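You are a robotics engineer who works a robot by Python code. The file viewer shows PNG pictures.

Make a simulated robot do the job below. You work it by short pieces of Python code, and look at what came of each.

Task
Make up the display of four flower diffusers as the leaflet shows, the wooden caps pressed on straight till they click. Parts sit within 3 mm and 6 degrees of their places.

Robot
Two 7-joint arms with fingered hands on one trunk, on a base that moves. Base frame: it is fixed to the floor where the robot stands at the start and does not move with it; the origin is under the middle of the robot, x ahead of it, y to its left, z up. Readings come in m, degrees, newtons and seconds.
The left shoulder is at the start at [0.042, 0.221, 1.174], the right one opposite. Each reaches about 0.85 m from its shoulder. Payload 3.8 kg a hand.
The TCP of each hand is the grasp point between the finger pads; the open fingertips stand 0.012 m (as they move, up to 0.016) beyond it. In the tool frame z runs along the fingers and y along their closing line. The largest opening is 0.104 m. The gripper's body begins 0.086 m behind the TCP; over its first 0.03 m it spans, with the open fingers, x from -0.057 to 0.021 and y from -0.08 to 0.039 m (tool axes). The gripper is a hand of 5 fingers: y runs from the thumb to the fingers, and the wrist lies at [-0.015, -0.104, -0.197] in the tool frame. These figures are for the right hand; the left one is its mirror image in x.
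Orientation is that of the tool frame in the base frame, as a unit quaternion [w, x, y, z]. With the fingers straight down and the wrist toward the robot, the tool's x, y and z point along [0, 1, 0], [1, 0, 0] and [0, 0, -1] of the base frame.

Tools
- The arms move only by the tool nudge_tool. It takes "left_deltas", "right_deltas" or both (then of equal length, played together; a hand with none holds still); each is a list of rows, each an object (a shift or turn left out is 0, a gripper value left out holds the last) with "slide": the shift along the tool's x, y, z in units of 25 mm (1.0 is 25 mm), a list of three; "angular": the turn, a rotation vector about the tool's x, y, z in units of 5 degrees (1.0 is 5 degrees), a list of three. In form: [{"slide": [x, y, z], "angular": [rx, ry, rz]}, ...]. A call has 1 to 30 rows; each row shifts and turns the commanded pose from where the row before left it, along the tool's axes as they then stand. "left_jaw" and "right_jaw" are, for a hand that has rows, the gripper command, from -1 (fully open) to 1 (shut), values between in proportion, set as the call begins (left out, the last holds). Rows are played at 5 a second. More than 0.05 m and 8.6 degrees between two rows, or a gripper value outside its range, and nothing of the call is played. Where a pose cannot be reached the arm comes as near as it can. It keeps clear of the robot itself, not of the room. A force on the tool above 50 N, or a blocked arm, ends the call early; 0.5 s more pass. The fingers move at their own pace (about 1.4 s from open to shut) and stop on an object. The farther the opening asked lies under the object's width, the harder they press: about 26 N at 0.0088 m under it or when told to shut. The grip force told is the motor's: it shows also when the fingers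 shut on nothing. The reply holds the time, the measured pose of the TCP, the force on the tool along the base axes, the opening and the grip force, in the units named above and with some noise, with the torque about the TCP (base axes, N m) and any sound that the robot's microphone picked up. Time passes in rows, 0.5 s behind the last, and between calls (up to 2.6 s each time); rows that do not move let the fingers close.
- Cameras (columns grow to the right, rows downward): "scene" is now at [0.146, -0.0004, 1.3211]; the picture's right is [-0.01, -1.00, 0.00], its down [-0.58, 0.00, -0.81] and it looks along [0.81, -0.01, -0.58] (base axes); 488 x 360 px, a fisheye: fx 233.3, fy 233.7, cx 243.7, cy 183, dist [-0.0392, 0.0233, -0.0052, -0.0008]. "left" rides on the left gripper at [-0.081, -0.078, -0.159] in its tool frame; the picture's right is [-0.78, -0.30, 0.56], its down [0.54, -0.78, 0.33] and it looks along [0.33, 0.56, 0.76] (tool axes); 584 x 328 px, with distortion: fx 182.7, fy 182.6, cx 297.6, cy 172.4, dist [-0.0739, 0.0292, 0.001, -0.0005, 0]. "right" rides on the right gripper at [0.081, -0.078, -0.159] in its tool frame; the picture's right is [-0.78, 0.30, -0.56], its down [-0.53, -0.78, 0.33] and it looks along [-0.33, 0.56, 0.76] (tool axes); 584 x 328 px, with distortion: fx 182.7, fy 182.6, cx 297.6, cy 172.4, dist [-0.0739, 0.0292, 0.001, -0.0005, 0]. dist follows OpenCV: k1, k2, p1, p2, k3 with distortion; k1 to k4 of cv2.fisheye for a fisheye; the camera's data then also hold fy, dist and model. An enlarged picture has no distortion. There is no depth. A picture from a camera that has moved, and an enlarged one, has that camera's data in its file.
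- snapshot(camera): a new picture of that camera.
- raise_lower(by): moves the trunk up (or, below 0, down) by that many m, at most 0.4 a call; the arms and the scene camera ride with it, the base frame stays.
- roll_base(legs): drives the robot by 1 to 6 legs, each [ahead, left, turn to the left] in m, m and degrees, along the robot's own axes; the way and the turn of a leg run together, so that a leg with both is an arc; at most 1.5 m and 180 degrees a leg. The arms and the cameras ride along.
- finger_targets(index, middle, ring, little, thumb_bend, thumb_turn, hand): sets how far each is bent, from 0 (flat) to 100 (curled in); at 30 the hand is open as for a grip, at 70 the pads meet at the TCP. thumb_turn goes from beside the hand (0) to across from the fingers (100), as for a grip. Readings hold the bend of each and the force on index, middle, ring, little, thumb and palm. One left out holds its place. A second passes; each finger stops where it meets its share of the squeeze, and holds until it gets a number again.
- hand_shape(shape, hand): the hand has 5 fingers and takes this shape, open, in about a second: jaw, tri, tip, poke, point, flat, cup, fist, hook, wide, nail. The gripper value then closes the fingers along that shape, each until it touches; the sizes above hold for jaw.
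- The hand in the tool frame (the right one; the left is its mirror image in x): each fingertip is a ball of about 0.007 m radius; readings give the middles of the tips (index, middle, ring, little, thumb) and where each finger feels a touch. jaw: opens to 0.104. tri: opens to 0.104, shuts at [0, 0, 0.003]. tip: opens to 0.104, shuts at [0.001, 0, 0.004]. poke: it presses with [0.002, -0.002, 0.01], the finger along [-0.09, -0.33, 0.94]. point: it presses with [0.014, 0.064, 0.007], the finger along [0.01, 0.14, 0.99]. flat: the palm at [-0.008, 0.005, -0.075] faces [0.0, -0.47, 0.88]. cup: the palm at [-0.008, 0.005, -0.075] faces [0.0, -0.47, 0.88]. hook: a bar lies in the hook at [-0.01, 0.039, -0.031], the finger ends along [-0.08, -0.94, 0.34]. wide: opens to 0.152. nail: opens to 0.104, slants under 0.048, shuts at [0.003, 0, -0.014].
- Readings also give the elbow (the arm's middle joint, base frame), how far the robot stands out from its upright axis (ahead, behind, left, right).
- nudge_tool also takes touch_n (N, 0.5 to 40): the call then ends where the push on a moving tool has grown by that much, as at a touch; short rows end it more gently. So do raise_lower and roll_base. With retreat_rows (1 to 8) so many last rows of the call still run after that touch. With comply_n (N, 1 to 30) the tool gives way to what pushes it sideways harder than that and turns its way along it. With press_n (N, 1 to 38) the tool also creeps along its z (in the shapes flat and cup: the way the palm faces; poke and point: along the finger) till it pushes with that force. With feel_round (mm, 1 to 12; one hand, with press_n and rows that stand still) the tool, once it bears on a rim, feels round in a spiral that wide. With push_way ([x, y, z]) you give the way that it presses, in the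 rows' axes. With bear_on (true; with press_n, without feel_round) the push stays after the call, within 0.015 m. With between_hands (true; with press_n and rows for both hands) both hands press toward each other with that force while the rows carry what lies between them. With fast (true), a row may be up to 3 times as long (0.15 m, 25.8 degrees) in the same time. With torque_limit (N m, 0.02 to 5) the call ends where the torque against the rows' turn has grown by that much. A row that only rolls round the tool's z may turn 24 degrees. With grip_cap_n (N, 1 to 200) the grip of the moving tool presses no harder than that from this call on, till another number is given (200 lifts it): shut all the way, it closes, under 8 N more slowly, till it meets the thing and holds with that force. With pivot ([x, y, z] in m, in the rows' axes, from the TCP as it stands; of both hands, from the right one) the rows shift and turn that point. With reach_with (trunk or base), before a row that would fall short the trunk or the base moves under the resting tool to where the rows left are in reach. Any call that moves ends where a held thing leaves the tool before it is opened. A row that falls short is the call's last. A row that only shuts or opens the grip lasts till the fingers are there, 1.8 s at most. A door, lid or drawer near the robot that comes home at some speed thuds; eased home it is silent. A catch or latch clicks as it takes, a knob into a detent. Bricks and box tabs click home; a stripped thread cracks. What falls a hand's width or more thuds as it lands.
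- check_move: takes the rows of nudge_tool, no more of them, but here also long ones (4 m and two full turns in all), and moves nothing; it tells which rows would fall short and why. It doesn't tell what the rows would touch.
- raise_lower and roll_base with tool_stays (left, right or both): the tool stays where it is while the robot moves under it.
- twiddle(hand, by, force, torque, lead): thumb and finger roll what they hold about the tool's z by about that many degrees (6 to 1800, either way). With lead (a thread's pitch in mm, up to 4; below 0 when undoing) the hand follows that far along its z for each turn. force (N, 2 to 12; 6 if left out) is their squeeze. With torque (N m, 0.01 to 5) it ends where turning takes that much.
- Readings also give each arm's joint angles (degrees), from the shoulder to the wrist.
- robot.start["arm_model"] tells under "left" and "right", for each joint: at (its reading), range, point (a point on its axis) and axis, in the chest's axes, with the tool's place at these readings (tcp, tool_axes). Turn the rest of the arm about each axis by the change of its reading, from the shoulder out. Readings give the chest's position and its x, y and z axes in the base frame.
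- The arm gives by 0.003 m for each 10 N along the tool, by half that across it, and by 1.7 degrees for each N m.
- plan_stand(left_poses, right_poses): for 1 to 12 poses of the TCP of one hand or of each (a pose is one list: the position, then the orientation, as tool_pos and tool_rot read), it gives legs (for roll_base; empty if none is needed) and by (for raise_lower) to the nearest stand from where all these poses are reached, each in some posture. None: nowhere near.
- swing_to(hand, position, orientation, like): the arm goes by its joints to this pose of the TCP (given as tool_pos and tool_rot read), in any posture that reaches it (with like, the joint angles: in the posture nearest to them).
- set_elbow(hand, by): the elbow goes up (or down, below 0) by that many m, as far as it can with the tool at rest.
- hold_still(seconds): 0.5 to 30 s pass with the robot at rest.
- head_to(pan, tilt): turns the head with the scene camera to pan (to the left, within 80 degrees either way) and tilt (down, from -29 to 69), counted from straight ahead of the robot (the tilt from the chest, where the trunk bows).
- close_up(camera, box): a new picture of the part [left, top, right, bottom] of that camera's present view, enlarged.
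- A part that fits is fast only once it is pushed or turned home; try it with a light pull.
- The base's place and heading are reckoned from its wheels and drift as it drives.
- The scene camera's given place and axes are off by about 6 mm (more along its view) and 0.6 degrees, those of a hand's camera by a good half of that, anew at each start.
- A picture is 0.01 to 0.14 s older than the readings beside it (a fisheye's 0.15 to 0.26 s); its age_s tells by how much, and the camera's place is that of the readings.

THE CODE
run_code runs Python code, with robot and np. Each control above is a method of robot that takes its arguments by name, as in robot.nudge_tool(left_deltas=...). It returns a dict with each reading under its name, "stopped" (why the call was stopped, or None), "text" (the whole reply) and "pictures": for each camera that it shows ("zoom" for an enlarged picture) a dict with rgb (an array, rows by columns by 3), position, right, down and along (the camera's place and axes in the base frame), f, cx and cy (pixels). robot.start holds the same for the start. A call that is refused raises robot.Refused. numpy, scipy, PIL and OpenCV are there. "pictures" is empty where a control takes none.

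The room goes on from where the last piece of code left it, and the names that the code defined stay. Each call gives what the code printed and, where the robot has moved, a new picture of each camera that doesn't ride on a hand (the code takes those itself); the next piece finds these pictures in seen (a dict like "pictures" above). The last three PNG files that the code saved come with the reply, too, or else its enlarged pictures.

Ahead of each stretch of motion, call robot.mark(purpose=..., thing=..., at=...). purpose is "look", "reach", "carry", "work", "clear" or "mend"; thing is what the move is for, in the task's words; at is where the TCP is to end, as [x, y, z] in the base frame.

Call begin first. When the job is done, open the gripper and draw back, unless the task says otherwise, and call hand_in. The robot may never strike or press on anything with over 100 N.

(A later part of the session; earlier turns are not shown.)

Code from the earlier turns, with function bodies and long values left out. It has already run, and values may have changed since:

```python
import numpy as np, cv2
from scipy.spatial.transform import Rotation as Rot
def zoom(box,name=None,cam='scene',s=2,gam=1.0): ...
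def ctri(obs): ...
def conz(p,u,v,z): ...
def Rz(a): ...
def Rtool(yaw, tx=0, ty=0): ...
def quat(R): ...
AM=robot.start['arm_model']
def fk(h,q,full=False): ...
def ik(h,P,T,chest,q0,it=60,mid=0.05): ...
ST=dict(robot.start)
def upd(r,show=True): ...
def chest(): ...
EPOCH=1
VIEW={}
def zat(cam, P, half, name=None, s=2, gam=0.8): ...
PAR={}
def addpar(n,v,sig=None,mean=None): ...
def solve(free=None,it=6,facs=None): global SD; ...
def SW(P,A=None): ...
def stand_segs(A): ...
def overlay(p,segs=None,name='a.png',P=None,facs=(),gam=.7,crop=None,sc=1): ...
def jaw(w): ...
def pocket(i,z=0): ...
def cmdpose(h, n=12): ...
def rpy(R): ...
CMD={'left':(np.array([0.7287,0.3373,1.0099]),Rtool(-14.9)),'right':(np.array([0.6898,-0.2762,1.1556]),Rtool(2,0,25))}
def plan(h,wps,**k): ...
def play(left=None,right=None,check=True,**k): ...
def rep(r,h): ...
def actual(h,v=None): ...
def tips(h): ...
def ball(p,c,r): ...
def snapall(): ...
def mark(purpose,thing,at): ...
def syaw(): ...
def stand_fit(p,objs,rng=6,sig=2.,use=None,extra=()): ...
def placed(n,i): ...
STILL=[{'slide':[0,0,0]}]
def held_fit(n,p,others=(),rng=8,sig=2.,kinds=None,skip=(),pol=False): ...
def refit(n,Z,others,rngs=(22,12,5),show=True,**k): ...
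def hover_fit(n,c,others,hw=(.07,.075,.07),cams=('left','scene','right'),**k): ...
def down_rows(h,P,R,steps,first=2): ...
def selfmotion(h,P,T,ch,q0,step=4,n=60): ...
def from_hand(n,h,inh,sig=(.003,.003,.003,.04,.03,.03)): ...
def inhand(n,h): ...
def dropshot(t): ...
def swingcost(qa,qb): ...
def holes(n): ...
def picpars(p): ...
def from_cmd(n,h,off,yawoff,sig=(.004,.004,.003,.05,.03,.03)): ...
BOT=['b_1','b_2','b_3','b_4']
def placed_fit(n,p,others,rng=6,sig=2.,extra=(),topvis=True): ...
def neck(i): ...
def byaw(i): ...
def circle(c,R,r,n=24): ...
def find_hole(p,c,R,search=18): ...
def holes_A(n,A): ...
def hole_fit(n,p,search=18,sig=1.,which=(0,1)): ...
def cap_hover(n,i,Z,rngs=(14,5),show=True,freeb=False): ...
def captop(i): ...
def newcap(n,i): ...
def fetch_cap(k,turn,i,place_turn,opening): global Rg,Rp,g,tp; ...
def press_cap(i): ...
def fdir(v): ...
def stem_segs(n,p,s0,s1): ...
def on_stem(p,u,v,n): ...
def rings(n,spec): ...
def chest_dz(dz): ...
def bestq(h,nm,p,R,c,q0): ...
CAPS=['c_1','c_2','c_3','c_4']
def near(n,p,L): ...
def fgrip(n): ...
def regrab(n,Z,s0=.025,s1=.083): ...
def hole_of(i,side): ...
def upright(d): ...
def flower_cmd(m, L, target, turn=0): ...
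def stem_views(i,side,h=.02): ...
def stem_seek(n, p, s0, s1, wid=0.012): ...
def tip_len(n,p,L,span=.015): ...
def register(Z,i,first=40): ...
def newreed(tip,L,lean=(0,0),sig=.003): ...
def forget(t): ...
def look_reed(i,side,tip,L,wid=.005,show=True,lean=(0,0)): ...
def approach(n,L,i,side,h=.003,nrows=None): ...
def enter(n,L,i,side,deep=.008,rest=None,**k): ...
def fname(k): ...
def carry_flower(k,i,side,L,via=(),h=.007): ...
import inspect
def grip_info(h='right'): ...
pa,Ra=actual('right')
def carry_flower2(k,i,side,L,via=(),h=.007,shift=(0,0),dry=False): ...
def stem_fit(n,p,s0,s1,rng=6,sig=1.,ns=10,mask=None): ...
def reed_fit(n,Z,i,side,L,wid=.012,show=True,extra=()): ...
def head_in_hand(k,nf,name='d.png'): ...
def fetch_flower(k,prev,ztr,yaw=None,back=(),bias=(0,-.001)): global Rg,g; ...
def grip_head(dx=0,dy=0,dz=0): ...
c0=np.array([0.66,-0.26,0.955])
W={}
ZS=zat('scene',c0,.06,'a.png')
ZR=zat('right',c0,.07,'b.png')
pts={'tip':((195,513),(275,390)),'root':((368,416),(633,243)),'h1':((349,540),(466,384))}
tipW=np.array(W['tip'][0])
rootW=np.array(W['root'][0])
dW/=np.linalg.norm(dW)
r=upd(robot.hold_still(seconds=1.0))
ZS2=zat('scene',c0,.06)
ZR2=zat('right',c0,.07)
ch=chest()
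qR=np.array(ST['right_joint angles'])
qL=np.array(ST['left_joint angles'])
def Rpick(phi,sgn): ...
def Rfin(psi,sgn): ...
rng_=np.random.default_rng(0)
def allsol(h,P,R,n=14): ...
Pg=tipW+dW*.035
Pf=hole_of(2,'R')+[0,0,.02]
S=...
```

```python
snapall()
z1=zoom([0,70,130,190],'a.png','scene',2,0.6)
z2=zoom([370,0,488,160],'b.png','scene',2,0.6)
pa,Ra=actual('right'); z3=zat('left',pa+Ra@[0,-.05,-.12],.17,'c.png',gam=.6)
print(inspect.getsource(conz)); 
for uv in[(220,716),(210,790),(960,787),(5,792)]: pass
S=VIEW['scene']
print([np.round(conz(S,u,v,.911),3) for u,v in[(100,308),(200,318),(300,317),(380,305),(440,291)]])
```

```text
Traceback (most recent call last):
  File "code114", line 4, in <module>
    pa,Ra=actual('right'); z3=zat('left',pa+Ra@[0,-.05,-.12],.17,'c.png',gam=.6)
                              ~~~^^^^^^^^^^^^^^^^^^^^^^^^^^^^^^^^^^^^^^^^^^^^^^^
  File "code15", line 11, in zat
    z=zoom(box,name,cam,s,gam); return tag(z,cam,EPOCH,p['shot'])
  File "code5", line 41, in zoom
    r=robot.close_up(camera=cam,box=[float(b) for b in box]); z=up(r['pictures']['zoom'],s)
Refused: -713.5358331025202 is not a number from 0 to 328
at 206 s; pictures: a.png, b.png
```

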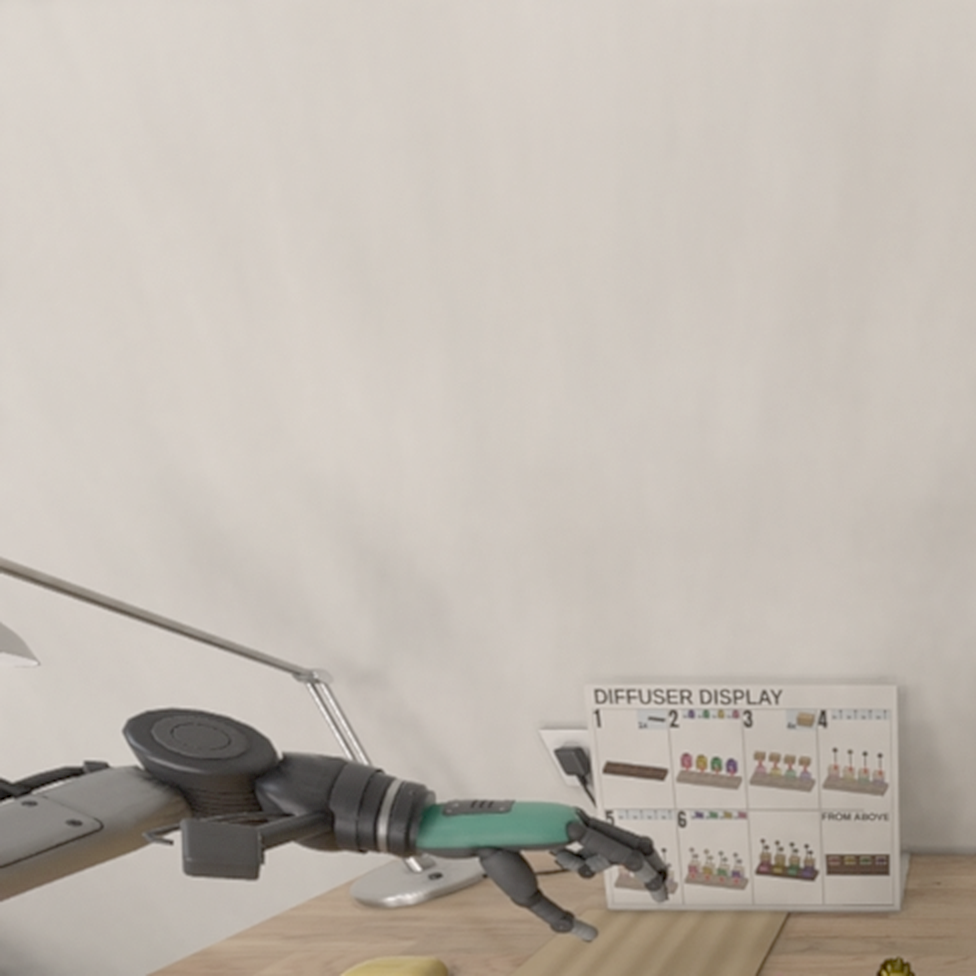

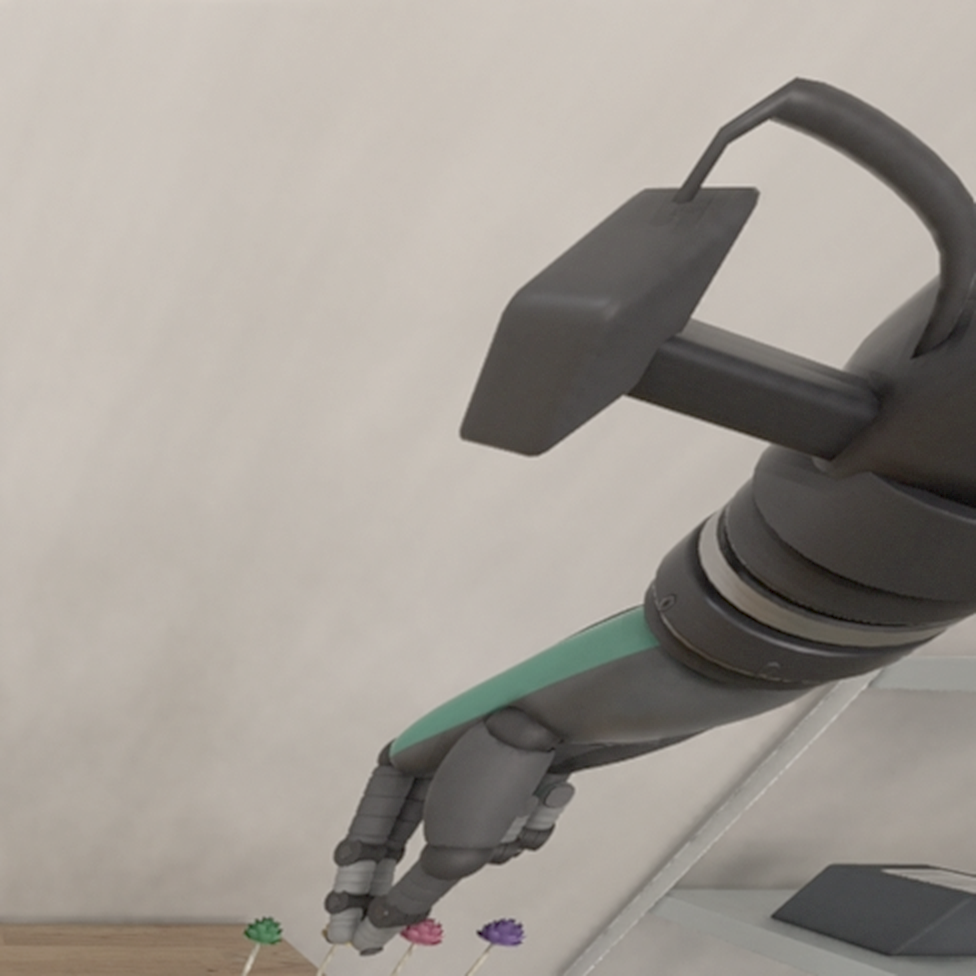

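```python
S=VIEW['scene']
print([np.round(conz(S,u,v,.911),3) for u,v in[(100,305),(200,315),(300,315),(380,303),(440,290)]])
def sbox(P,c,yaw,hs):
    Q=np.abs((P-c)@Rz(yaw))-hs; return np.linalg.norm(np.maximum(Q,0),axis=1)+np.minimum(Q.max(1),0)
def scap(P,a,b,r):
    a=np.array(a,float);b=np.array(b,float); t=np.clip((P-a)@(b-a)/((b-a)@(b-a)+1e-12),0,1); return np.linalg.norm(P-a-t[:,None]*(b-a),axis=1)-r
PLACED={(0,'R'),(1,'R'),(3,'R')}; RACKED={'t_grn','t_yel','t_pink','t_pur'}; XE=.535
def envd(P):
    D={'counter':sbox(P,np.array([XE+.35,0.2,.45]),0,np.array([.35,.75,.463])),
       'srack':sbox(P,np.array([.6325,-.335,.934]),-6.6,np.array([.0135,.12,.0205])),
       'track':sbox(P,np.array([.7515,-.349,.934]),-6.9,np.array([.0135,.12,.0205])),
       'stand':sbox(P,SW([-.022,0,-.012]),syaw() if abs(syaw())>1 else np.degrees(syaw()),np.array([.062,.175,.012]))}
    for j in range(4):
        D['bot%d'%j]=sbox(P,pocket(j,.036),8.7,np.array([.023,.027,.0365]))
    for j,s in PLACED:
        h_=hole_of(j,s); t=h_+[0,0,.043 if s=='R' else .079]; D['fl%d%s'%(j,s)]=np.minimum(scap(P,h_,t,.003),scap(P,t,t,.016))
    for kk in RACKED:
        t=PAR['f_'+kk][:3]; D[kk]=np.minimum(scap(P,t-[0,0,.125],t,.003),scap(P,t,t,.016))
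    return D
def chain(a,b,ra,rb,n=4): return [(np.array(a)*(1-t)+np.array(b)*t,ra*(1-t)+rb*t) for t in np.linspace(0,1,n)]
def hand_model(h='right',zt=.004,op=.012,two=True):
    o=op/2; M={}
    M['index']=chain([.003,o+.007,zt],[.006,o+.024,zt-.01],.0075,.009,3)+chain([.006,o+.024,zt-.01],[.009,o+.034,-.035],.009,.0095,3)+chain([.009,o+.034,-.035],[.012,.03,-.078],.0095,.012)
    M['thumb']=chain([0,-o-.007,zt-.001],[0,-o-.026,zt-.013],.008,.010,3)+chain([0,-o-.026,zt-.013],[0,-.045,-.045],.01,.016,3)+chain([0,-.045,-.06],[0,-.045,-.1],.02,.02,3)
    F=[]
    for x in([-.01] if two else [])+[-.028,-.047]: F+=chain([x,.028,-.078],[x,.028,-.038],.011,.01,3)+chain([x,.028,-.038],[x,-.007,-.05],.01,.009,3)
    if not two: F+=chain([-.009,o+.007,zt],[-.009,o+.024,zt-.01],.0075,.009,3)+chain([-.009,o+.024,zt-.01],[-.009,o+.034,-.035],.009,.0095,3)+chain([-.009,o+.034,-.035],[-.009,.03,-.078],.0095,.012)
    M['fingers']=F
    M['palm']=sum([chain([x,.022,-.088],[x*.6-.005,-.045,-.145],.015,.022) for x in(.008,-.018,-.043)],[])
    M['wrist']=chain([-.015,-.055,-.152],[-.015,-.104,-.197],.04,.045,3)
    M['cam']=[(np.array([.085,-.085,-.168]),.033)]
    if h=='left': M={k_:[(c*[-1,1,1],r) for c,r in v] for k_,v in M.items()}
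    return M
def clear(P,R,M,q=None,h='right',ch_=None,top=4):
    M={k_:(np.array([c for c,r in v])@R.T+P,np.array([r for c,r in v])) for k_,v in M.items()}
    if q is not None:
        c_=ch_ or chest(); pp=fk(h,q,True)[3]@c_[1].T+c_[0]; t=np.linspace(0,1,8)[:,None]
        M['fore']=(pp[3]*(1-t)+pp[5]*t,np.ones(8)*.055); M['upper']=(pp[1]*(1-t)+pp[3]*t,np.ones(8)*.06)
    out=[]
    for k_,(C,r) in M.items():
        for e,d in envd(C).items(): out.append((round(float((d-r).min())*1000),k_,e))
    return sorted(out)[:top]
def Rpick(phi,diag):
    x=-dW; z=np.array([0,0,-1.]); z=z-(z@x)*x; z/=np.linalg.norm(z); z=Rot.from_rotvec(dW*np.radians(phi)).apply(z); return np.c_[x,np.cross(z,x),z]@Rot.from_euler('y',diag,degrees=True).as_matrix()
def Rfin(psi,diag):
    x=np.array([0,0,-1.]); z=np.array([np.cos(np.radians(psi)),np.sin(np.radians(psi)),0]); return np.c_[x,np.cross(z,x),z]@Rot.from_euler('y',diag,degrees=True).as_matrix()
M=hand_model()
for diag in(10,20,30):
  for phi in(0,10,20):
    R=Rpick(phi,diag); P=tipW+dW*.034-R@[0,0,.004]; q,e,a,el=ik('right',P,R,ch,[100,90,-85,115,122,-60,-10]); print('pick',diag,phi,np.round(R[:,2],2),np.round(q),round(e,1),np.round(el,2),clear(P,R,M,q))
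for diag in(10,20,30):
  for psi in(-15,0,15,30,45):
    R=Rfin(psi,diag); P=hole_of(2,'R')+[0,0,.014]-R@[0,0,.004]; S_=allsol('right',P,R,10); print('fin',diag,psi,np.round(R[:,2],2),clear(P,R,M),[(np.round(q).astype(int).tolist(),round(float(el[2]),2),round(m)) for q,el,m in S_])
```

```text
[array([0.563, 0.283, 0.911]), array([0.555, 0.103, 0.911]), array([ 0.537, -0.051,  0.911]), array([ 0.519, -0.197,  0.911]), array([ 0.491, -0.353,  0.911])]
pick 10 0 [-0.31  0.5  -0.81] [ 78.  86. -69. 109. 132. -63. -13.] 0.0 [ 0.3  -0.45  1.12] [(5, 'thumb', 'srack'), (9, 'index', 'srack'), (29, 'fingers', 'srack'), (38, 'fingers', 'track')]
pick 10 10 [-0.16  0.59 -0.8 ] [ 84.  93. -79. 114. 140. -51. -22.] 0.0 [ 0.27 -0.45  1.13] [(3, 'thumb', 'srack'), (10, 'index', 'srack'), (24, 'fingers', 'srack'), (43, 'fingers', 'track')]
pick 10 20 [-0.    0.65 -0.76] [ 98.  98. -97. 118. 147. -43. -34.] 0.0 [ 0.24 -0.45  1.12] [(1, 'thumb', 'srack'), (12, 'index', 'srack'), (18, 'fingers', 'srack'), (43, 'thumb', 'counter')]
pick 20 0 [-0.37  0.61 -0.69] [ 69.  84. -63. 103. 140. -66. -16.] 0.0 [ 0.31 -0.45  1.11] [(5, 'thumb', 'srack'), (9, 'index', 'srack'), (22, 'fingers', 'srack'), (31, 'fingers', 'track')]
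pick 20 10 [-0.23  0.69 -0.68] [ 77.  90. -75. 108. 150. -56. -28.] 0.0 [ 0.28 -0.45  1.12] [(3, 'thumb', 'srack'), (11, 'index', 'srack'), (17, 'fingers', 'srack'), (37, 'fingers', 'track')]
pick 20 20 [-0.09  0.76 -0.64] [ 92.  95. -95. 111. 161. -48. -41.] 0.0 [ 0.26 -0.45  1.12] [(1, 'thumb', 'srack'), (11, 'fingers', 'srack'), (12, 'index', 'srack'), (42, 'fingers', 'track')]
pick 30 0 [-0.43  0.71 -0.56] [ 56.  80. -51.  97. 145. -71. -16.] 0.0 [ 0.32 -0.44  1.09] [(5, 'thumb', 'srack'), (9, 'index', 'srack'), (17, 'fingers', 'srack'), (21, 'fingers', 'track')]
pick 30 10 [-0.3   0.78 -0.55] [ 61.  86. -62. 101. 158. -61. -30.] 0.0 [ 0.3  -0.45  1.11] [(3, 'thumb', 'srack'), (11, 'index', 'srack'), (14, 'fingers', 'srack'), (27, 'fingers', 'track')]
pick 30 20 [-0.17  0.84 -0.51] [ 75.  91. -82. 104. 164. -56. -45.] 24.9 [ 0.28 -0.45  1.12] [(0, 'thumb', 'srack'), (9, 'fingers', 'srack'), (12, 'index', 'srack'), (18, 'fore', 'srack')]
fin 10 -15 [ 0.95 -0.25 -0.17] [(1, 'index', 'bot2'), (6, 'thumb', 'bot2'), (10, 'index', 'bot1'), (17, 'thumb', 'bot3')] []
fin 10 0 [ 0.98  0.   -0.17] [(1, 'index', 'bot2'), (6, 'thumb', 'bot2'), (13, 'thumb', 'bot3'), (18, 'index', 'bot1')] []
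fin 10 15 [ 0.95  0.25 -0.17] [(1, 'index', 'bot2'), (6, 'thumb', 'bot2'), (7, 'thumb', 'bot3'), (21, 'cam', 'counter')] [([60, 76, -63, 144, 34, -11, -42], 1.07, 0), ([-26, 125, 20, 144, 117, 28, -105], 1.25, 0), ([13, 41, -13, 144, -115, 43, 84], 0.9, 0), ([89, 77, -92, 144, 4, -9, -9], 1.11, 0), ([-34, 116, 29, 144, -58, -20, 65], 1.21, 0)]
fin 10 30 [ 0.85  0.49 -0.17] [(1, 'index', 'bot2'), (6, 'thumb', 'bot2'), (6, 'thumb', 'bot3'), (10, 'thumb', 'fl3R')] [([71, 77, -72, 134, -30, 18, 24], 1.09, 10), ([16, 29, -5, 134, 89, -62, -119], 0.87, 10), ([36, 68, -34, 134, -58, 26, 47], 1.03, 10)]
fin 10 45 [ 0.7   0.7  -0.17] [(-15, 'cam', 'srack'), (-5, 'thumb', 'fl3R'), (1, 'index', 'bot2'), (5, 'thumb', 'bot3')] [([24, 26, -5, 122, 103, -77, -130], 0.88, 22), ([-35, 123, 28, 122, 32, 42, -30], 1.23, 22), ([27, 41, -13, 122, -66, 64, 46], 0.92, 22)]
fin 20 -15 [ 0.91 -0.24 -0.34] [(3, 'index', 'bot2'), (6, 'thumb', 'bot2'), (15, 'index', 'bot1'), (19, 'index', 'fl1R')] []
fin 20 0 [ 0.94  0.   -0.34] [(3, 'index', 'bot2'), (6, 'thumb', 'bot2'), (15, 'thumb', 'bot3'), (21, 'index', 'bot1')] []
fin 20 15 [ 0.91  0.24 -0.34] [(3, 'index', 'bot2'), (6, 'thumb', 'bot2'), (12, 'thumb', 'bot3'), (22, 'thumb', 'fl3R')] [([-40, 111, 43, 143, 4, -8, 12], 1.19, 1), ([113, 75, -109, 143, 49, -12, -38], 1.14, 1), ([21, 36, -13, 143, 65, -58, -85], 0.9, 1), ([35, 61, -29, 143, -112, 36, 108], 1.0, 1), ([-18, 128, 20, 143, 119, 19, -92], 1.28, 1)]
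fin 20 30 [ 0.81  0.47 -0.34] [(3, 'index', 'bot2'), (6, 'thumb', 'bot2'), (6, 'thumb', 'fl3R'), (11, 'thumb', 'bot3')] [([-17, 135, 14, 133, -115, -31, 138], 1.3, 11), ([84, 75, -79, 133, -50, 23, 54], 1.1, 11), ([30, 50, -18, 133, 97, -51, -106], 0.95, 11), ([51, 69, -43, 133, -66, 32, 66], 1.05, 11), ([-32, 116, 33, 133, 20, 17, -7], 1.22, 11)]
fin 20 45 [ 0.66  0.66 -0.34] [(-11, 'thumb', 'fl3R'), (3, 'index', 'bot2'), (6, 'thumb', 'bot2'), (11, 'thumb', 'bot3')] [([58, 64, -47, 121, -46, 49, 44], 1.04, 23), ([32, 34, -11, 121, 104, -76, -119], 0.91, 23), ([-33, 123, 32, 121, 19, 39, -8], 1.24, 23)]
fin 30 -15 [ 0.84 -0.22 -0.5 ] [(4, 'index', 'bot2'), (6, 'thumb', 'bot2'), (16, 'index', 'fl1R'), (20, 'index', 'bot1')] []
fin 30 0 [ 0.87  0.   -0.5 ] [(4, 'index', 'bot2'), (6, 'thumb', 'bot2'), (16, 'thumb', 'bot3'), (26, 'index', 'bot1')] []
fin 30 15 [ 0.84  0.22 -0.5 ] [(4, 'index', 'bot2'), (6, 'thumb', 'bot2'), (14, 'thumb', 'bot3'), (18, 'thumb', 'fl3R')] [([-22, 123, 31, 139, -159, 2, -166], 1.26, 5), ([-17, 129, 25, 140, 106, 6, -68], 1.29, 4), ([31, 37, -16, 140, 68, -68, -75], 0.91, 4), ([-26, 119, 36, 140, 68, -4, -35], 1.24, 4), ([-35, 115, 45, 139, -101, 10, 131], 1.21, 5), ([63, 67, -51, 140, 77, -37, -63], 1.06, 4)]
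fin 30 30 [ 0.75  0.43 -0.5 ] [(3, 'thumb', 'fl3R'), (4, 'index', 'bot2'), (6, 'thumb', 'bot2'), (14, 'thumb', 'bot3')] [([-32, 118, 39, 130, -10, 20, 34], 1.22, 14), ([36, 42, -17, 130, 91, -67, -94], 0.94, 14), ([37, 44, -18, 130, -88, 65, 86], 0.95, 14), ([71, 69, -58, 130, -66, 38, 79], 1.08, 14)]
fin 30 45 [ 0.61  0.61 -0.5 ] [(-14, 'thumb', 'fl3R'), (4, 'index', 'bot2'), (6, 'thumb', 'bot2'), (15, 'thumb', 'bot3')] [([43, 42, -21, 119, 107, -75, -110], 0.95, 25), ([-18, 147, 15, 119, -138, -49, 165], 1.33, 0), ([62, 60, -46, 119, -55, 57, 61], 1.04, 25), ([-32, 126, 36, 119, 7, 40, 13], 1.25, 21)]
at 206 s; pictures: none, as the robot has not moved
```

```python
print({k_:v for k_,v in PAR.items() if isinstance(k_,str) and (k_.startswith('ep') or k_.startswith('cal'))},EPOCH)
def chb(b,dz=0): c=chest(); return (c[0]-b*np.array([np.cos(np.radians(6.4)),-np.sin(np.radians(6.4)),0])+[0,0,dz],c[1])
ch2=chb(.10)
def sm_print(nm,h,P,R,c,q0,step=14,n=7):
    q,e,a,el=ik(h,P,R,c,q0,mid=0); sm=selfmotion(h,P,R,c,q,step=step,n=n); print(nm,round(e,1))
    for q,el,m in sm[::2]: print('    ',np.round(q).astype(int),np.round(el,2),round(m))
R=Rpick(0,20); P=tipW+dW*.034-R@[0,0,.004]
sm_print('pick normal','right',P,R,ch2,[90,84,-80,85,135,-70,-16])
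R=Rfin(15,20); P=hole_of(2,'R')+[0,0,.014]-R@[0,0,.004]
sm_print('fin','right',P,R,ch2,[89,77,-92,125,60,-20,-40])
```

```text
{'cal_scene': array([-0.0003, -0.002 , -0.0039,  0.0006, -0.0049,  0.011 ]), 'cal_left': array([ 0.0007,  0.0056, -0.0017, -0.0001, -0.0017, -0.004 ]), 'cal_right': array([-0.0097,  0.0011,  0.0024, -0.0037,  0.0048, -0.0043]), 'ep0': array([-0.0013, -0.0005, -0.0016]), 'ep1': array([-0.,  0.,  0.])} 1
pick normal 0.0
     [ 54  47 -20  77 106 -91  -6] [ 0.33 -0.37  1.  ] 24
     [ 62  57 -39  77 119 -83 -10] [ 0.32 -0.39  1.04] 32
     [ 75  62 -60  77 130 -76 -14] [ 0.31 -0.4   1.07] 34
     [ 89  64 -80  77 140 -72 -19] [ 0.31 -0.41  1.1 ] 24
     [ 104   64 -101   77  150  -69  -24] [ 0.31 -0.41  1.13] 14
     [ 118   62 -122   77  161  -66  -30] [ 0.32 -0.4   1.16] 3
     [ 130   56 -141   77  174  -65  -38] [ 0.33 -0.39  1.2 ] -10
fin 0.0
     [ 51  51 -39 121  80 -38 -88] [ 0.31 -0.37  0.99] 23
     [ 66  59 -57 121  85 -27 -85] [ 0.31 -0.4   1.05] 23
     [ 84  63 -77 121  89 -19 -84] [ 0.31 -0.41  1.09] 23
     [101  63 -96 121  95 -12 -85] [ 0.32 -0.41  1.13] 23
     [ 116   62 -112  121  107   -6  -93] [ 0.32 -0.4   1.16] 23
     [ 122   60 -118  121  126   -3 -110] [ 0.32 -0.4   1.18] 23
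     [ 124   60 -121  121  146   -2 -129] [ 0.32 -0.4   1.18] 18
at 206 s; pictures: none, as the robot has not moved
```

```python
def marg(h,q): rg=AM[h]['rg']; return round(float(np.minimum(q-rg[:,0],rg[:,1]-q).min()))
for b in(.08,.10):
    c2=chb(b); print('back',b)
    qn=[110,60,-90,90,90,-85,50]
    for nm,P in[('t_grn',PAR['f_t_grn'][:3]+[0,0,.003]),('t_pur',PAR['f_t_pur'][:3]+[0,0,.003]),('t_pur up',PAR['f_t_pur'][:3]+[0,0,.105]),('L0 up',hole_of(0,'L')+[0,0,.178]),('behind0',np.array([.73,.17,1.185])),('L0 dn',hole_of(0,'L')+[0,0,.081]),('L3 up',hole_of(3,'L')+[0,0,.178])]:
        for yaw in(-15,10): bestq('right',nm+str(yaw),P,Rtool(yaw),c2,qn)
    for nm,P,yaw in[('lemon',[.64,.31,.955],-6),('mint',[.665,.505,.955],-6),('slot0',SW([-.064,.126,.02]),8.7),('slot3',SW([-.064,-.126,.02]),8.7)]:
        bestq('left',nm,np.array(P),Rtool(yaw,0),c2,[95,70,-70,110,100,-70,-60])
c2=chb(.10); R=Rpick(0,20); Ppre=tipW+dW*.034-R@[0,0,.07]; q1=ik('right',Ppre,R,c2,[80,63,-67,77,134,-75,-16],mid=0)[0]; print(np.round(q1))
for t in np.linspace(0,1,11):
    q=qR*(1-t)+q1*t; p,Rr=fk('right',q); p=c2[1]@p+c2[0]; Rr=c2[1]@Rr; print(round(t,1),np.round(p,2),np.round(Rr[:,2],2),clear(p,Rr,hand_model(op=.1),q,ch_=c2,top=2))
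```

```text
back 0.08
t_grn-15 [117  52 -89  88  74 -79  45] 0.0 best [ 127   52 -103   88   81  -73   46] [ 0.37 -0.38  1.22] 42
t_grn10  [113  55 -84  83  87 -72  14] 0.0 best [124  54 -99  83  94 -66  14] [ 0.36 -0.38  1.2 ] 46
t_pur-15 [116  64 -86  71  81 -74  15] 0.0 best [ 126   64 -102   71   87  -69   16] [ 0.32 -0.41  1.19] 44
t_pur10  [113  61 -82  59  97 -75 -19] 0.0 best [122  61 -98  59 105 -71 -19] [ 0.33 -0.4   1.19] 44
t_pur up-15 [125  54 -83  55  81 -84   9] 0.0 best [133  54 -99  55  90 -80   9] [ 0.35 -0.38  1.23] 35
t_pur up10 [124  48 -80  38  93 -87 -24] 0.0 best [ 136   48 -110   38  115  -80  -26] [ 0.37 -0.36  1.25] 34
L0 up-15 [ 134   -5  -84   69   84 -100   81] 0.0 best [138  -5 -89  69  90 -96  81] [ 0.44 -0.11  1.31] 18
L0 up10  [130   3 -81  77  85 -88  61] 0.0 best [139   3 -92  77  97 -80  61] [ 0.43 -0.16  1.31] 26
behind0-15 [131 -14 -86  48  81 -95  68] 0.0 best [134 -14 -92  48  87 -92  69] [ 0.44 -0.07  1.28] 9
behind010 [128  -4 -82  58  84 -85  49] 0.0 best [132  -4 -88  58  90 -81  49] [ 0.45 -0.12  1.28] 19
L0 dn-15 [125  -2 -88  82  78 -96  91] 0.0 best [130  -2 -93  82  83 -91  92] [ 0.46 -0.13  1.27] 21
L0 dn10  [122   6 -86  90  78 -83  70] 0.0 best [127   6 -91  90  83 -78  71] [ 0.47 -0.18  1.26] 29
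L3 up-15 [129  34 -84  92  81 -97  65] 0.0 best [139  34 -97  92  89 -89  65] [ 0.39 -0.31  1.29] 26
L3 up10  [125  40 -80  93  88 -86  39] 0.0 best [136  40 -94  93  96 -79  39] [ 0.38 -0.33  1.27] 34
lemon    [ 90  89 -75 136  66 -69  51] 0.0 best [ 139   89 -125  136   66  -68   52] [0.32 0.58 1.13] 8
mint     [ 87 105 -75 113  88 -54  11] 0.0 best [ 132  106 -112  113   80  -65    9] [0.24 0.58 1.09] 31
slot0    [  91   49  -77  137   54 -104   94] 0.0 best [ 136   45 -119  137   69  -80  107] [0.46 0.46 1.25] 7
slot3    [  93   -2  -80   89   45 -107   95] 0.0 best [113  -2 -98  89  68 -91 105] [0.53 0.23 1.19] 21
back 0.1
t_grn-15 [116  49 -89  82  74 -78  43] 0.0 best [ 126   48 -103   82   81  -72   44] [ 0.36 -0.36  1.22] 43
t_grn10  [113  51 -84  77  88 -71  12] 0.0 best [123  51 -99  77  95 -66  11] [ 0.36 -0.37  1.2 ] 47
t_pur-15 [115  60 -86  64  81 -73  13] 0.0 best [ 125   59 -102   64   89  -68   14] [ 0.32 -0.4   1.19] 45
t_pur10  [113  56 -82  50  97 -75 -22] 0.0 best [121  56 -97  50 106 -71 -22] [ 0.34 -0.39  1.19] 44
t_pur up-15 [125  48 -84  46  81 -83   5] 0.0 best [132  48 -99  46  91 -79   6] [ 0.35 -0.36  1.24] 36
t_pur up10 [125  38 -80  20  93 -87 -32] 0.0 best [ 130   38 -102   20  112  -84  -33] [ 0.39 -0.32  1.25] 18
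L0 up-15 [133  -7 -85  64  83 -99  78] 0.0 best [137  -7 -90  64  89 -95  78] [ 0.42 -0.11  1.3 ] 16
L0 up10  [129   2 -81  73  85 -87  58] 0.0 best [138   2 -92  73  96 -79  58] [ 0.42 -0.15  1.31] 25
behind0-15 [131 -17 -87  39  80 -93  63] 0.0 best [133 -17 -93  39  87 -91  64] [ 0.42 -0.05  1.28] 6
behind010 [127  -7 -83  52  84 -83  45] 0.0 best [131  -7 -89  52  90 -80  45] [ 0.44 -0.11  1.28] 16
L0 dn-15 [124  -3 -89  78  77 -94  88] 0.0 best [124  -3 -89  78  77 -94  88] [ 0.45 -0.13  1.25] 20
L0 dn10  [121   6 -87  86  77 -81  67] 0.0 best [126   6 -92  86  82 -77  67] [ 0.45 -0.17  1.26] 29
L3 up-15 [128  32 -85  88  80 -95  62] 0.0 best [138  32 -98  88  89 -88  63] [ 0.38 -0.3   1.29] 27
L3 up10  [125  38 -81  88  88 -85  37] 0.0 best [135  38 -94  88  96 -78  36] [ 0.37 -0.32  1.27] 35
lemon    [ 90  85 -75 132  65 -69  51] 0.0 best [ 139   85 -125  132   67  -66   52] [0.31 0.58 1.15] 12
mint     [ 87 101 -75 110  86 -55  11] 0.0 best [ 124  101 -107  110   82  -62   11] [0.24 0.59 1.11] 34
slot0    [  91   49  -77  133   53 -102   92] 0.0 best [ 135   44 -119  133   69  -78  105] [0.44 0.46 1.25] 11
slot3    [  93   -2  -80   85   45 -104   93] 0.0 best [108  -2 -94  85  62 -94 101] [0.52 0.23 1.17] 21
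[ 87.  57. -66.  61. 132. -86. -17.]
0.0 [ 0.54 -0.19  1.15] [ 0. -0. -1.] [(146, 'index', 'fl3R'), (148, 'index', 't_grn')]
0.1 [ 0.55 -0.09  1.17] [-0.15  0.55 -0.82] [(110, 'index', 'fl3R'), (151, 'index', 'bot3')]
0.2 [ 0.55 -0.03  1.25] [-0.23  0.92 -0.31] [(165, 'index', 'fl3R'), (174, 'index', 'fl1R')]
0.3 [ 0.6  -0.03  1.35] [-0.11  0.93  0.35] [(222, 'palm', 'fl3R'), (224, 'fingers', 'fl3R')]
0.4 [ 0.68 -0.11  1.43] [0.22 0.56 0.8 ] [(245, 'cam', 't_yel'), (246, 'fore', 't_yel')]
0.5 [ 0.77 -0.22  1.42] [ 0.6 -0.   0.8] [(162, 'cam', 't_pink'), (162, 'cam', 't_yel')]
0.6 [ 0.83 -0.33  1.33] [ 0.83 -0.44  0.33] [(98, 'cam', 't_pink'), (98, 'cam', 't_yel')]
0.7 [ 0.85 -0.38  1.19] [ 0.78 -0.53 -0.34] [(82, 'cam', 't_yel'), (90, 'cam', 't_pink')]
0.8 [ 0.81 -0.36  1.07] [ 0.46 -0.24 -0.86] [(-21, 'thumb', 't_pink'), (24, 'thumb', 't_pur')]
0.9 [ 0.75 -0.31  1.01] [ 0.02  0.23 -0.97] [(-9, 'fingers', 't_yel'), (-9, 'palm', 't_yel')]
1.0 [ 0.67 -0.26  1.02] [-0.37  0.61 -0.69] [(-1, 'fingers', 't_yel'), (-1, 'palm', 't_yel')]
at 206 s; pictures: none, as the robot has not moved
```

```python
pR=CMD['right'][0]
mark('mend','short green flower',pR+np.array([-.0894,.010,0]))
r=upd(robot.roll_base(legs=[[-0.09,0,0]],tool_stays='left')); rep(r,'right'); rep(r,'left'); print(ST['robot x, y, heading'],ST['chest position'])
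for h in('left','right'): print(h,CMD[h][0],rpy(CMD[h][1]),'->',cmdpose(h)[0],rpy(cmdpose(h)[1]))
```

```text
t 208.6 stopped: None | right [ 0.5555 -0.195   1.1461] [ -0.39  -0.13 -14.86] F [0.1, 0.0, 0.1] T [-0.05, 0.0, 0.01] w 0.0 g 5.0 ff [0.0, 0.0, 0.0, 0.0, 0.1, 0.1] q [ 138   70  -88  126  -90   97 -117] elbow [ 0.27 -0.42  1.21] chest z 1.1311
t 208.6 stopped: None | left [0.8352 0.3341 1.0254] [ -0.06 -20.15 -65.25] F [1.0, -0.3, -0.2] T [-0.02, 0.01, 0.03] w 0.0606 g 0.0 ff [0.1, 0.0, 0.0, 0.0, 0.1, 0.0] q [ 99  56 -79  56 134 -70 -65] elbow [0.45 0.5  1.13] chest z 1.1311
[0.166, 0.0794, -5.9] [0.1808, 0.0758, 1.1311]
left [0.835 0.335 1.025] [  0. -20. -65.] -> [0.8363 0.3345 1.0251] [ -0.17 -20.23 -65.18]
right [ 0.6439 -0.2041  1.1468] [ -0.28  -0.13 -14.95] -> [ 0.5552 -0.1949  1.1464] [ -0.27  -0.14 -14.94]
at 209 s; pictures: scene
```

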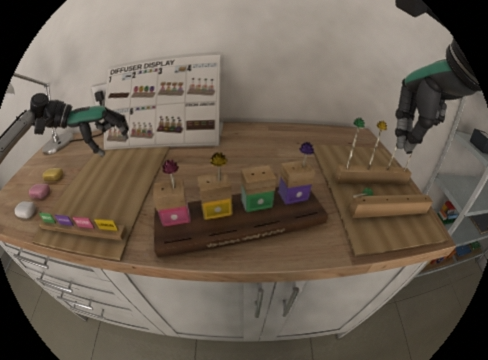

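```python
EPOCH=2; addpar('ep2',[0,0,0],[.01,.01,.02])
snapall()
Z=[zat('scene',pocket(j,.05),.055) for j in range(4)]+[zat('right',pocket(j,.05),.055) for j in(2,3)]+[zat('left',hole_of(0,'R'),.04),zat('left',hole_of(2,'R'),.04)]
shots=list({picpars(p)[1] for p in Z})
for search in(40,10):
    F=[[hole_fit(n_,p,search=search,sig=1.,which=[w for w in(0,1) if not(np.allclose(holes(n_)[w],hole_of(j,'R')) and (j,'R') in PLACED)]) for j,n_ in enumerate(CAPS)] for p in Z]; print(solve(free=shots+['ep2'],it=5),PAR['ep2'])
for rng in(8,4):
    F2=[[held_fit(n_,p,near(n_,p,CAPS),rng=rng,sig=3,kinds=(1,)) for n_ in CAPS] for p in Z[:6]]; F3=[stand_fit(p,BOT+CAPS,rng=rng) for p in Z[:6]]; print(solve(free=shots+['ep2'],it=5),PAR['ep2'],SD['ep2'])
print([np.round(PAR[s]*1000,1) for s in shots],shots)
HH=np.concatenate([holes(c) for c in CAPS])
overlay(Z[2],list(stand_segs(PAR)),'a.png',P=HH,facs=F2[2]+[F3[2]]); overlay(Z[4],list(stand_segs(PAR)),'b.png',P=HH,facs=F2[4]+[F3[4]]); overlay(Z[7],None,'c.png',P=HH);
```

```text
(0.26, 0.0) [ 0.0006  0.0015 -0.0019]
(0.28, 0.0) [ 0.0006  0.0015 -0.0019]
(0.24, 0.0) [ 0.0006  0.0009 -0.0013] [0.0004 0.0007 0.0008]
(0.22, 0.0) [ 0.0006  0.001  -0.0013] [0.0004 0.0007 0.0008]
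[array([ 0.5, -0.1, -0.1,  0.4, -0.2, -0.2]), array([-0.1,  0.5,  0.4, -0.9,  0.4, -0.1]), array([ 0. ,  0.1, -0.9, -0.7,  0.5, -0.5])] [('shot', 'scene', '208.6'), ('shot', 'right', '208.6'), ('shot', 'left', '208.6')]
at 209 s; pictures: a.png, b.png, c.png
```

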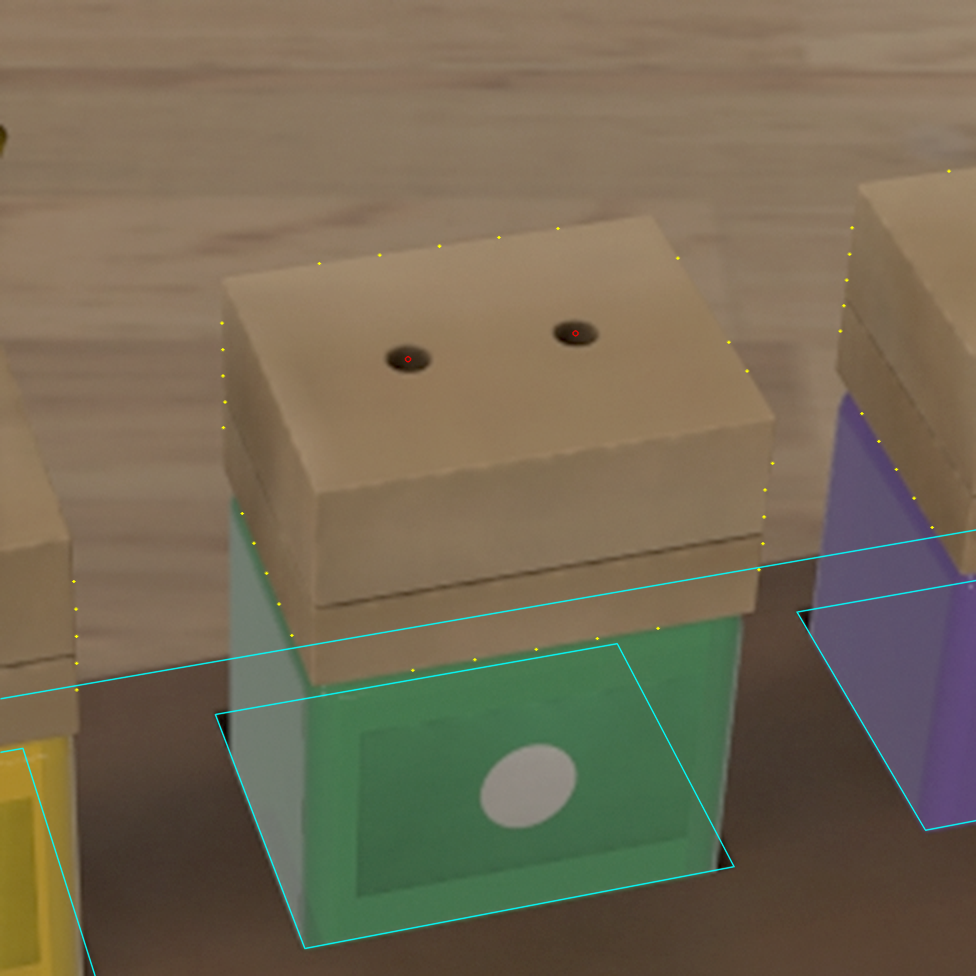

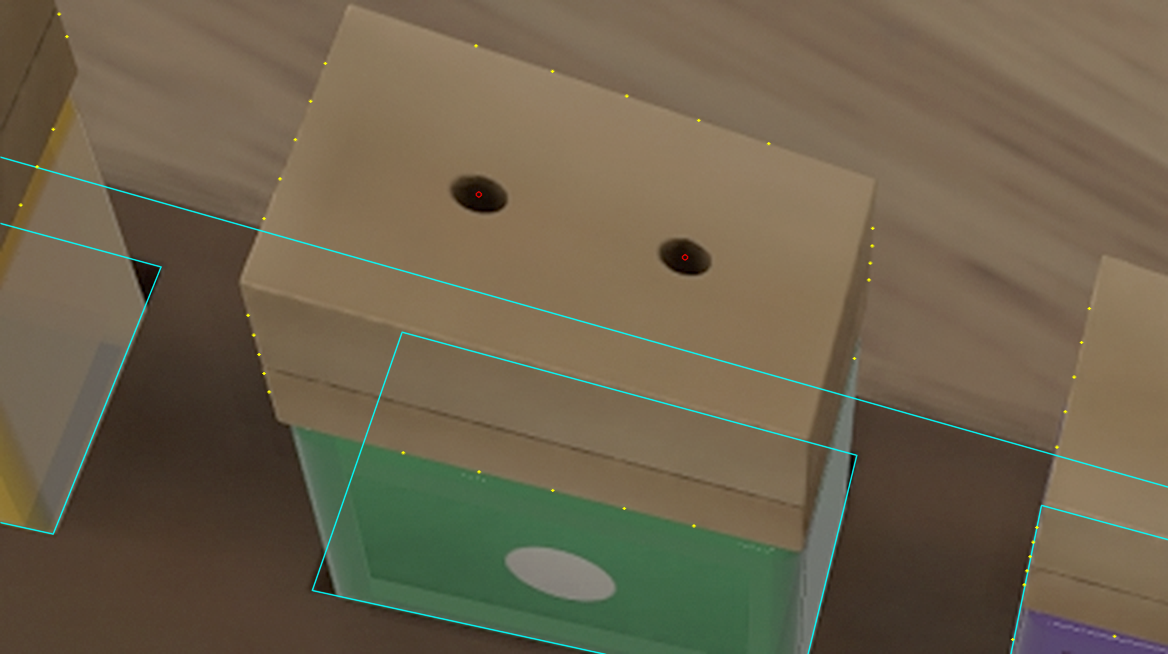

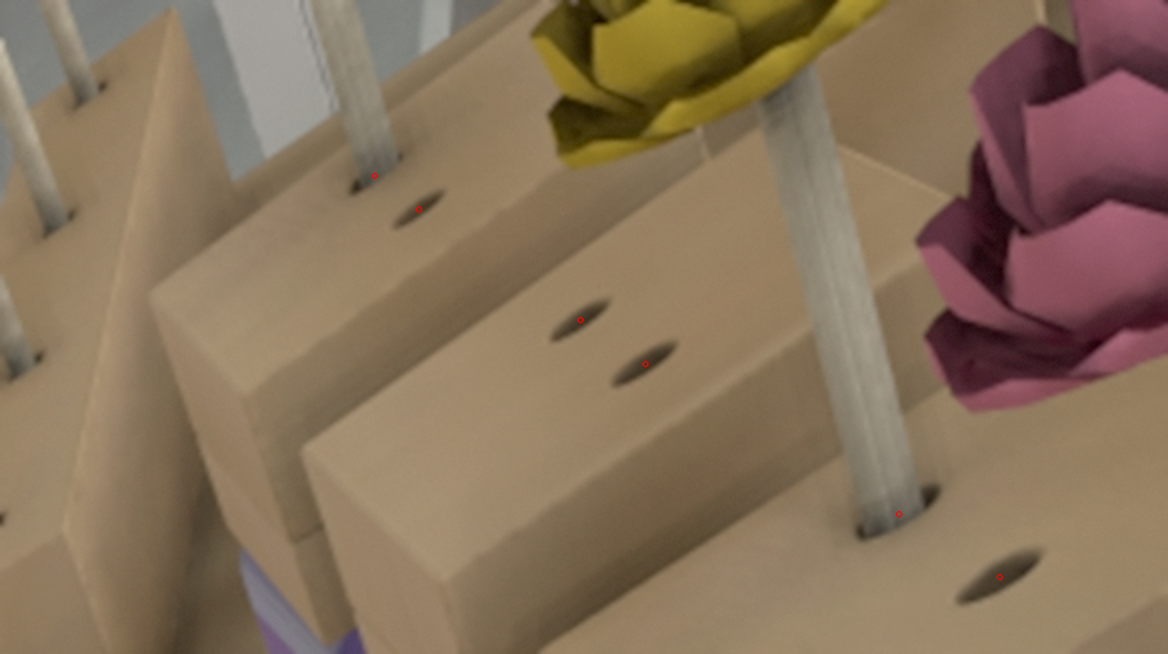

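```python
for h in('left','right'): CMD[h]=cmdpose(h)
ch=chest(); qR=np.array(ST['right_joint angles']); Rk=Rpick(0,20)
for Ppre in([.56,-.16,1.12],[.54,-.16,1.16],[.58,-.17,1.14]):
    q1,e,a,el=ik('right',np.array(Ppre),Rk,ch,[110,60,-80,90,125,-85,0],mid=0); print(Ppre,np.round(q1),round(e,1),np.round(el,2))
    for t in np.linspace(.4,1,7):
        q=qR*(1-t)+q1*t; p,Rr=fk('right',q); p=ch[1]@p+ch[0]; Rr=ch[1]@Rr; print('   ',round(t,1),np.round(p,2),np.round(Rr[:,2],2),clear(p,Rr,hand_model(op=.1),q,top=2))
```

```text
[0.56, -0.16, 1.12] [104.  78. -76. 106. 140. -72.   8.] 0.0 [ 0.25 -0.44  1.14]
    0.4 [ 0.58 -0.05  1.39] [0.15 0.66 0.74] [(254, 'cam', 't_grn'), (259, 'cam', 't_yel')]
    0.5 [ 0.65 -0.12  1.41] [0.6  0.22 0.77] [(197, 'cam', 't_grn'), (198, 'cam', 't_yel')]
    0.6 [ 0.72 -0.19  1.36] [ 0.92 -0.11  0.37] [(176, 'cam', 't_grn'), (179, 'cam', 't_yel')]
    0.7 [ 0.74 -0.23  1.27] [ 0.95 -0.18 -0.25] [(140, 'thumb', 't_yel'), (145, 'thumb', 't_grn')]
    0.8 [ 0.72 -0.23  1.17] [ 0.65  0.03 -0.76] [(74, 'thumb', 't_grn'), (84, 'thumb', 't_yel')]
    0.9 [ 0.65 -0.19  1.12] [ 0.14  0.37 -0.92] [(77, 'fingers', 't_grn'), (78, 'index', 'fl3R')]
    1.0 [ 0.56 -0.16  1.12] [-0.37  0.61 -0.69] [(89, 'index', 'fl3R'), (119, 'fingers', 'fl3R')]
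[0.54, -0.16, 1.16] [109.  79. -73. 107. 142. -76.  13.] 0.0 [ 0.25 -0.44  1.15]
    0.4 [ 0.57 -0.05  1.41] [0.15 0.64 0.76] [(271, 'cam', 't_grn'), (276, 'cam', 't_yel')]
    0.5 [ 0.64 -0.13  1.44] [0.59 0.19 0.78] [(218, 'cam', 't_grn'), (219, 'cam', 't_yel')]
    0.6 [ 0.7  -0.2   1.39] [ 0.92 -0.14  0.37] [(201, 'cam', 't_grn'), (204, 'cam', 't_yel')]
    0.7 [ 0.73 -0.23  1.3 ] [ 0.95 -0.18 -0.25] [(171, 'thumb', 't_yel'), (176, 'thumb', 't_grn')]
    0.8 [ 0.7  -0.22  1.21] [ 0.66  0.06 -0.75] [(109, 'thumb', 't_grn'), (117, 'thumb', 't_yel')]
    0.9 [ 0.63 -0.19  1.16] [ 0.15  0.4  -0.91] [(114, 'index', 'fl3R'), (116, 'fingers', 't_grn')]
    1.0 [ 0.54 -0.16  1.16] [-0.37  0.61 -0.69] [(132, 'index', 'fl3R'), (152, 'fingers', 'fl3R')]
[0.58, -0.17, 1.14] [106.  74. -75.  99. 140. -76.   8.] 0.0 [ 0.27 -0.43  1.15]
    0.4 [ 0.59 -0.05  1.41] [0.16 0.63 0.76] [(261, 'cam', 't_grn'), (265, 'cam', 't_yel')]
    0.5 [ 0.67 -0.13  1.43] [0.6  0.18 0.78] [(203, 'cam', 't_grn'), (203, 'cam', 't_yel')]
    0.6 [ 0.73 -0.21  1.38] [ 0.92 -0.17  0.36] [(177, 'cam', 't_grn'), (178, 'cam', 't_yel')]
    0.7 [ 0.76 -0.25  1.28] [ 0.94 -0.22 -0.26] [(151, 'thumb', 't_yel'), (160, 'thumb', 't_grn')]
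    0.8 [ 0.74 -0.24  1.19] [ 0.64  0.01 -0.77] [(77, 'thumb', 't_grn'), (80, 'thumb', 't_yel')]
    0.9 [ 0.67 -0.2   1.13] [ 0.14  0.37 -0.92] [(77, 'fingers', 't_grn'), (95, 'index', 't_grn')]
    1.0 [ 0.58 -0.17  1.14] [-0.37  0.61 -0.69] [(95, 'index', 'fl3R'), (115, 'fingers', 't_grn')]
at 209 s; pictures: scene
```

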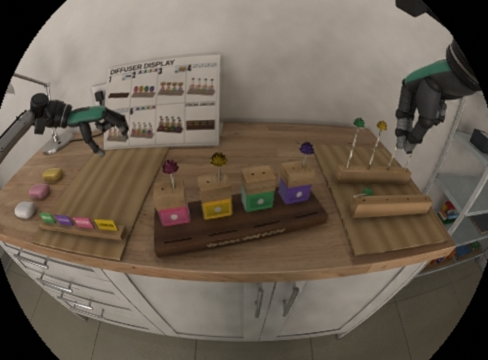

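```python
Ppre=np.array([.535,-.165,1.16]); q1=ik('right',Ppre,Rk,ch,[105,75,-76,105,135,-78,8],mid=0)[0]; print(np.round(q1))
mark('mend','short green flower',Ppre)
try:
    r=upd(robot.swing_to(hand='right',position=[float(a) for a in Ppre],orientation=[float(a) for a in quat(Rk)],like=[float(a) for a in q1])); rep(r,'right'); CMD['right']=cmdpose('right'); print(CMD['right'][0],np.round(CMD['right'][1]-Rk,3))
except robot.Refused as e: print('refused',e)
```

```text
[108.  80. -72. 107. 142. -77.  12.]
t 213.9 stopped: None | right [ 0.5343 -0.1647  1.1593] [45.96  0.2  31.27] F [-0.5, 0.8, 0.6] T [0.01, -0.03, 0.02] w 0.0 g 5.3 ff [0.1, 0.1, 0.1, 0.0, 0.0, 0.0] q [100  80 -64 107 141 -77  13] elbow [ 0.24 -0.44  1.14] chest z 1.1349
[ 0.535  -0.165   1.1598] [[-0. -0. -0.]
 [-0.  0.  0.]
 [ 0.  0.  0.]]
at 214 s; pictures: scene
```

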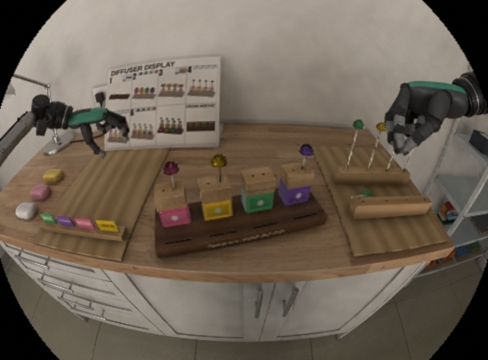

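```python
SP=.034
Pg=tipW+dW*SP-Rk@[0,0,-.014]
P1=Pg+[0,0,.032]
for t in np.linspace(0,1,5): print(clear(CMD['right'][0]*(1-t)+P1*t,Rk,hand_model(zt=-.012,op=.03),top=2))
rows=plan('right',[(P1+[-.005,0,.03],Rk,.03),(P1,Rk)],v=.03,ramp=(3,4))+STILL*2; print(len(rows),robot.check_move(right_deltas=rows)['text'][:200])
mark('mend','short green flower',Pg)
r=upd(robot.hand_shape(shape='nail',hand='right')); print(ST['right_fingertips'],ST['right_width'])
play(right=rows,right_jaw=jaw(.014),grip_cap_n=3)
print(ST['right_fingertips'],ST['right_bend'])
snapall(); T=tips('right'); c=(T[0]+T[4])/2
for cam,nm,hf in(('right','a.png',.035),('scene','b.png',.035)):
    z=zat(cam,c-[0,0,.012],hf); overlay(z,[np.array([tipW,rootW])]+sum([ball(z,T[j],.007) for j in(0,4)],[]),nm)
z=zat('left',c,.06,'c.png')
```

```text
[(157, 'fingers', 'fl3R'), (164, 'fingers', 't_grn')]
[(119, 'fingers', 't_grn'), (121, 'palm', 't_grn')]
[(80, 'fingers', 't_grn'), (81, 'palm', 't_grn')]
[(54, 'palm', 't_grn'), (57, 'fingers', 't_grn')]
[(31, 'fingers', 'srack'), (36, 'thumb', 'srack')]
12 every row is in reach
right fingertips at the last pose, as now bent (base frame): [[0.641, -0.199, 0.993], [0.648, -0.21, 0.981], [0.671, -0.265, 1.016], [0.676, -0.275, 1.011], [0.638, -0.21, 0.988]
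[[0.0008, 0.0548, 0.0031], [-0.0093, -0.006, -0.0439], [-0.0244, -0.0077, -0.0575], [-0.0358, -0.0082, -0.0637], [0.0003, -0.0563, 0.0037]] 0.0961
t 217.9 stopped: None | right [ 0.6415 -0.2097  0.9896] [45.77  0.22 31.34] F [-0.6, -0.9, 0.7] T [0.01, -0.01, 0.0] w 0.015 g 0.1 ff [0.0, 0.0, 0.0, 0.0, 0.1, 0.0] q [ 88  68 -76  84 138 -71 -14] elbow [ 0.31 -0.42  1.1 ] chest z 1.133
   left_mean force : [-0.33, -0.11, -0.01]
   right_mean force : [-0.17, 0.26, -0.21]
   cmd [ 0.6425 -0.2084  0.9891] [45.98  0.   31.35]
[[0.0031, 0.0153, -0.014], [-0.0094, -0.0044, -0.0474], [-0.025, -0.0072, -0.0551], [-0.0369, -0.0081, -0.0611], [0.0019, -0.0152, -0.0157]] [73.0, 93.0, 95.0, 96.0, 50.0, 100.0]
at 218 s; pictures: scene, a.png, b.png, c.png
```

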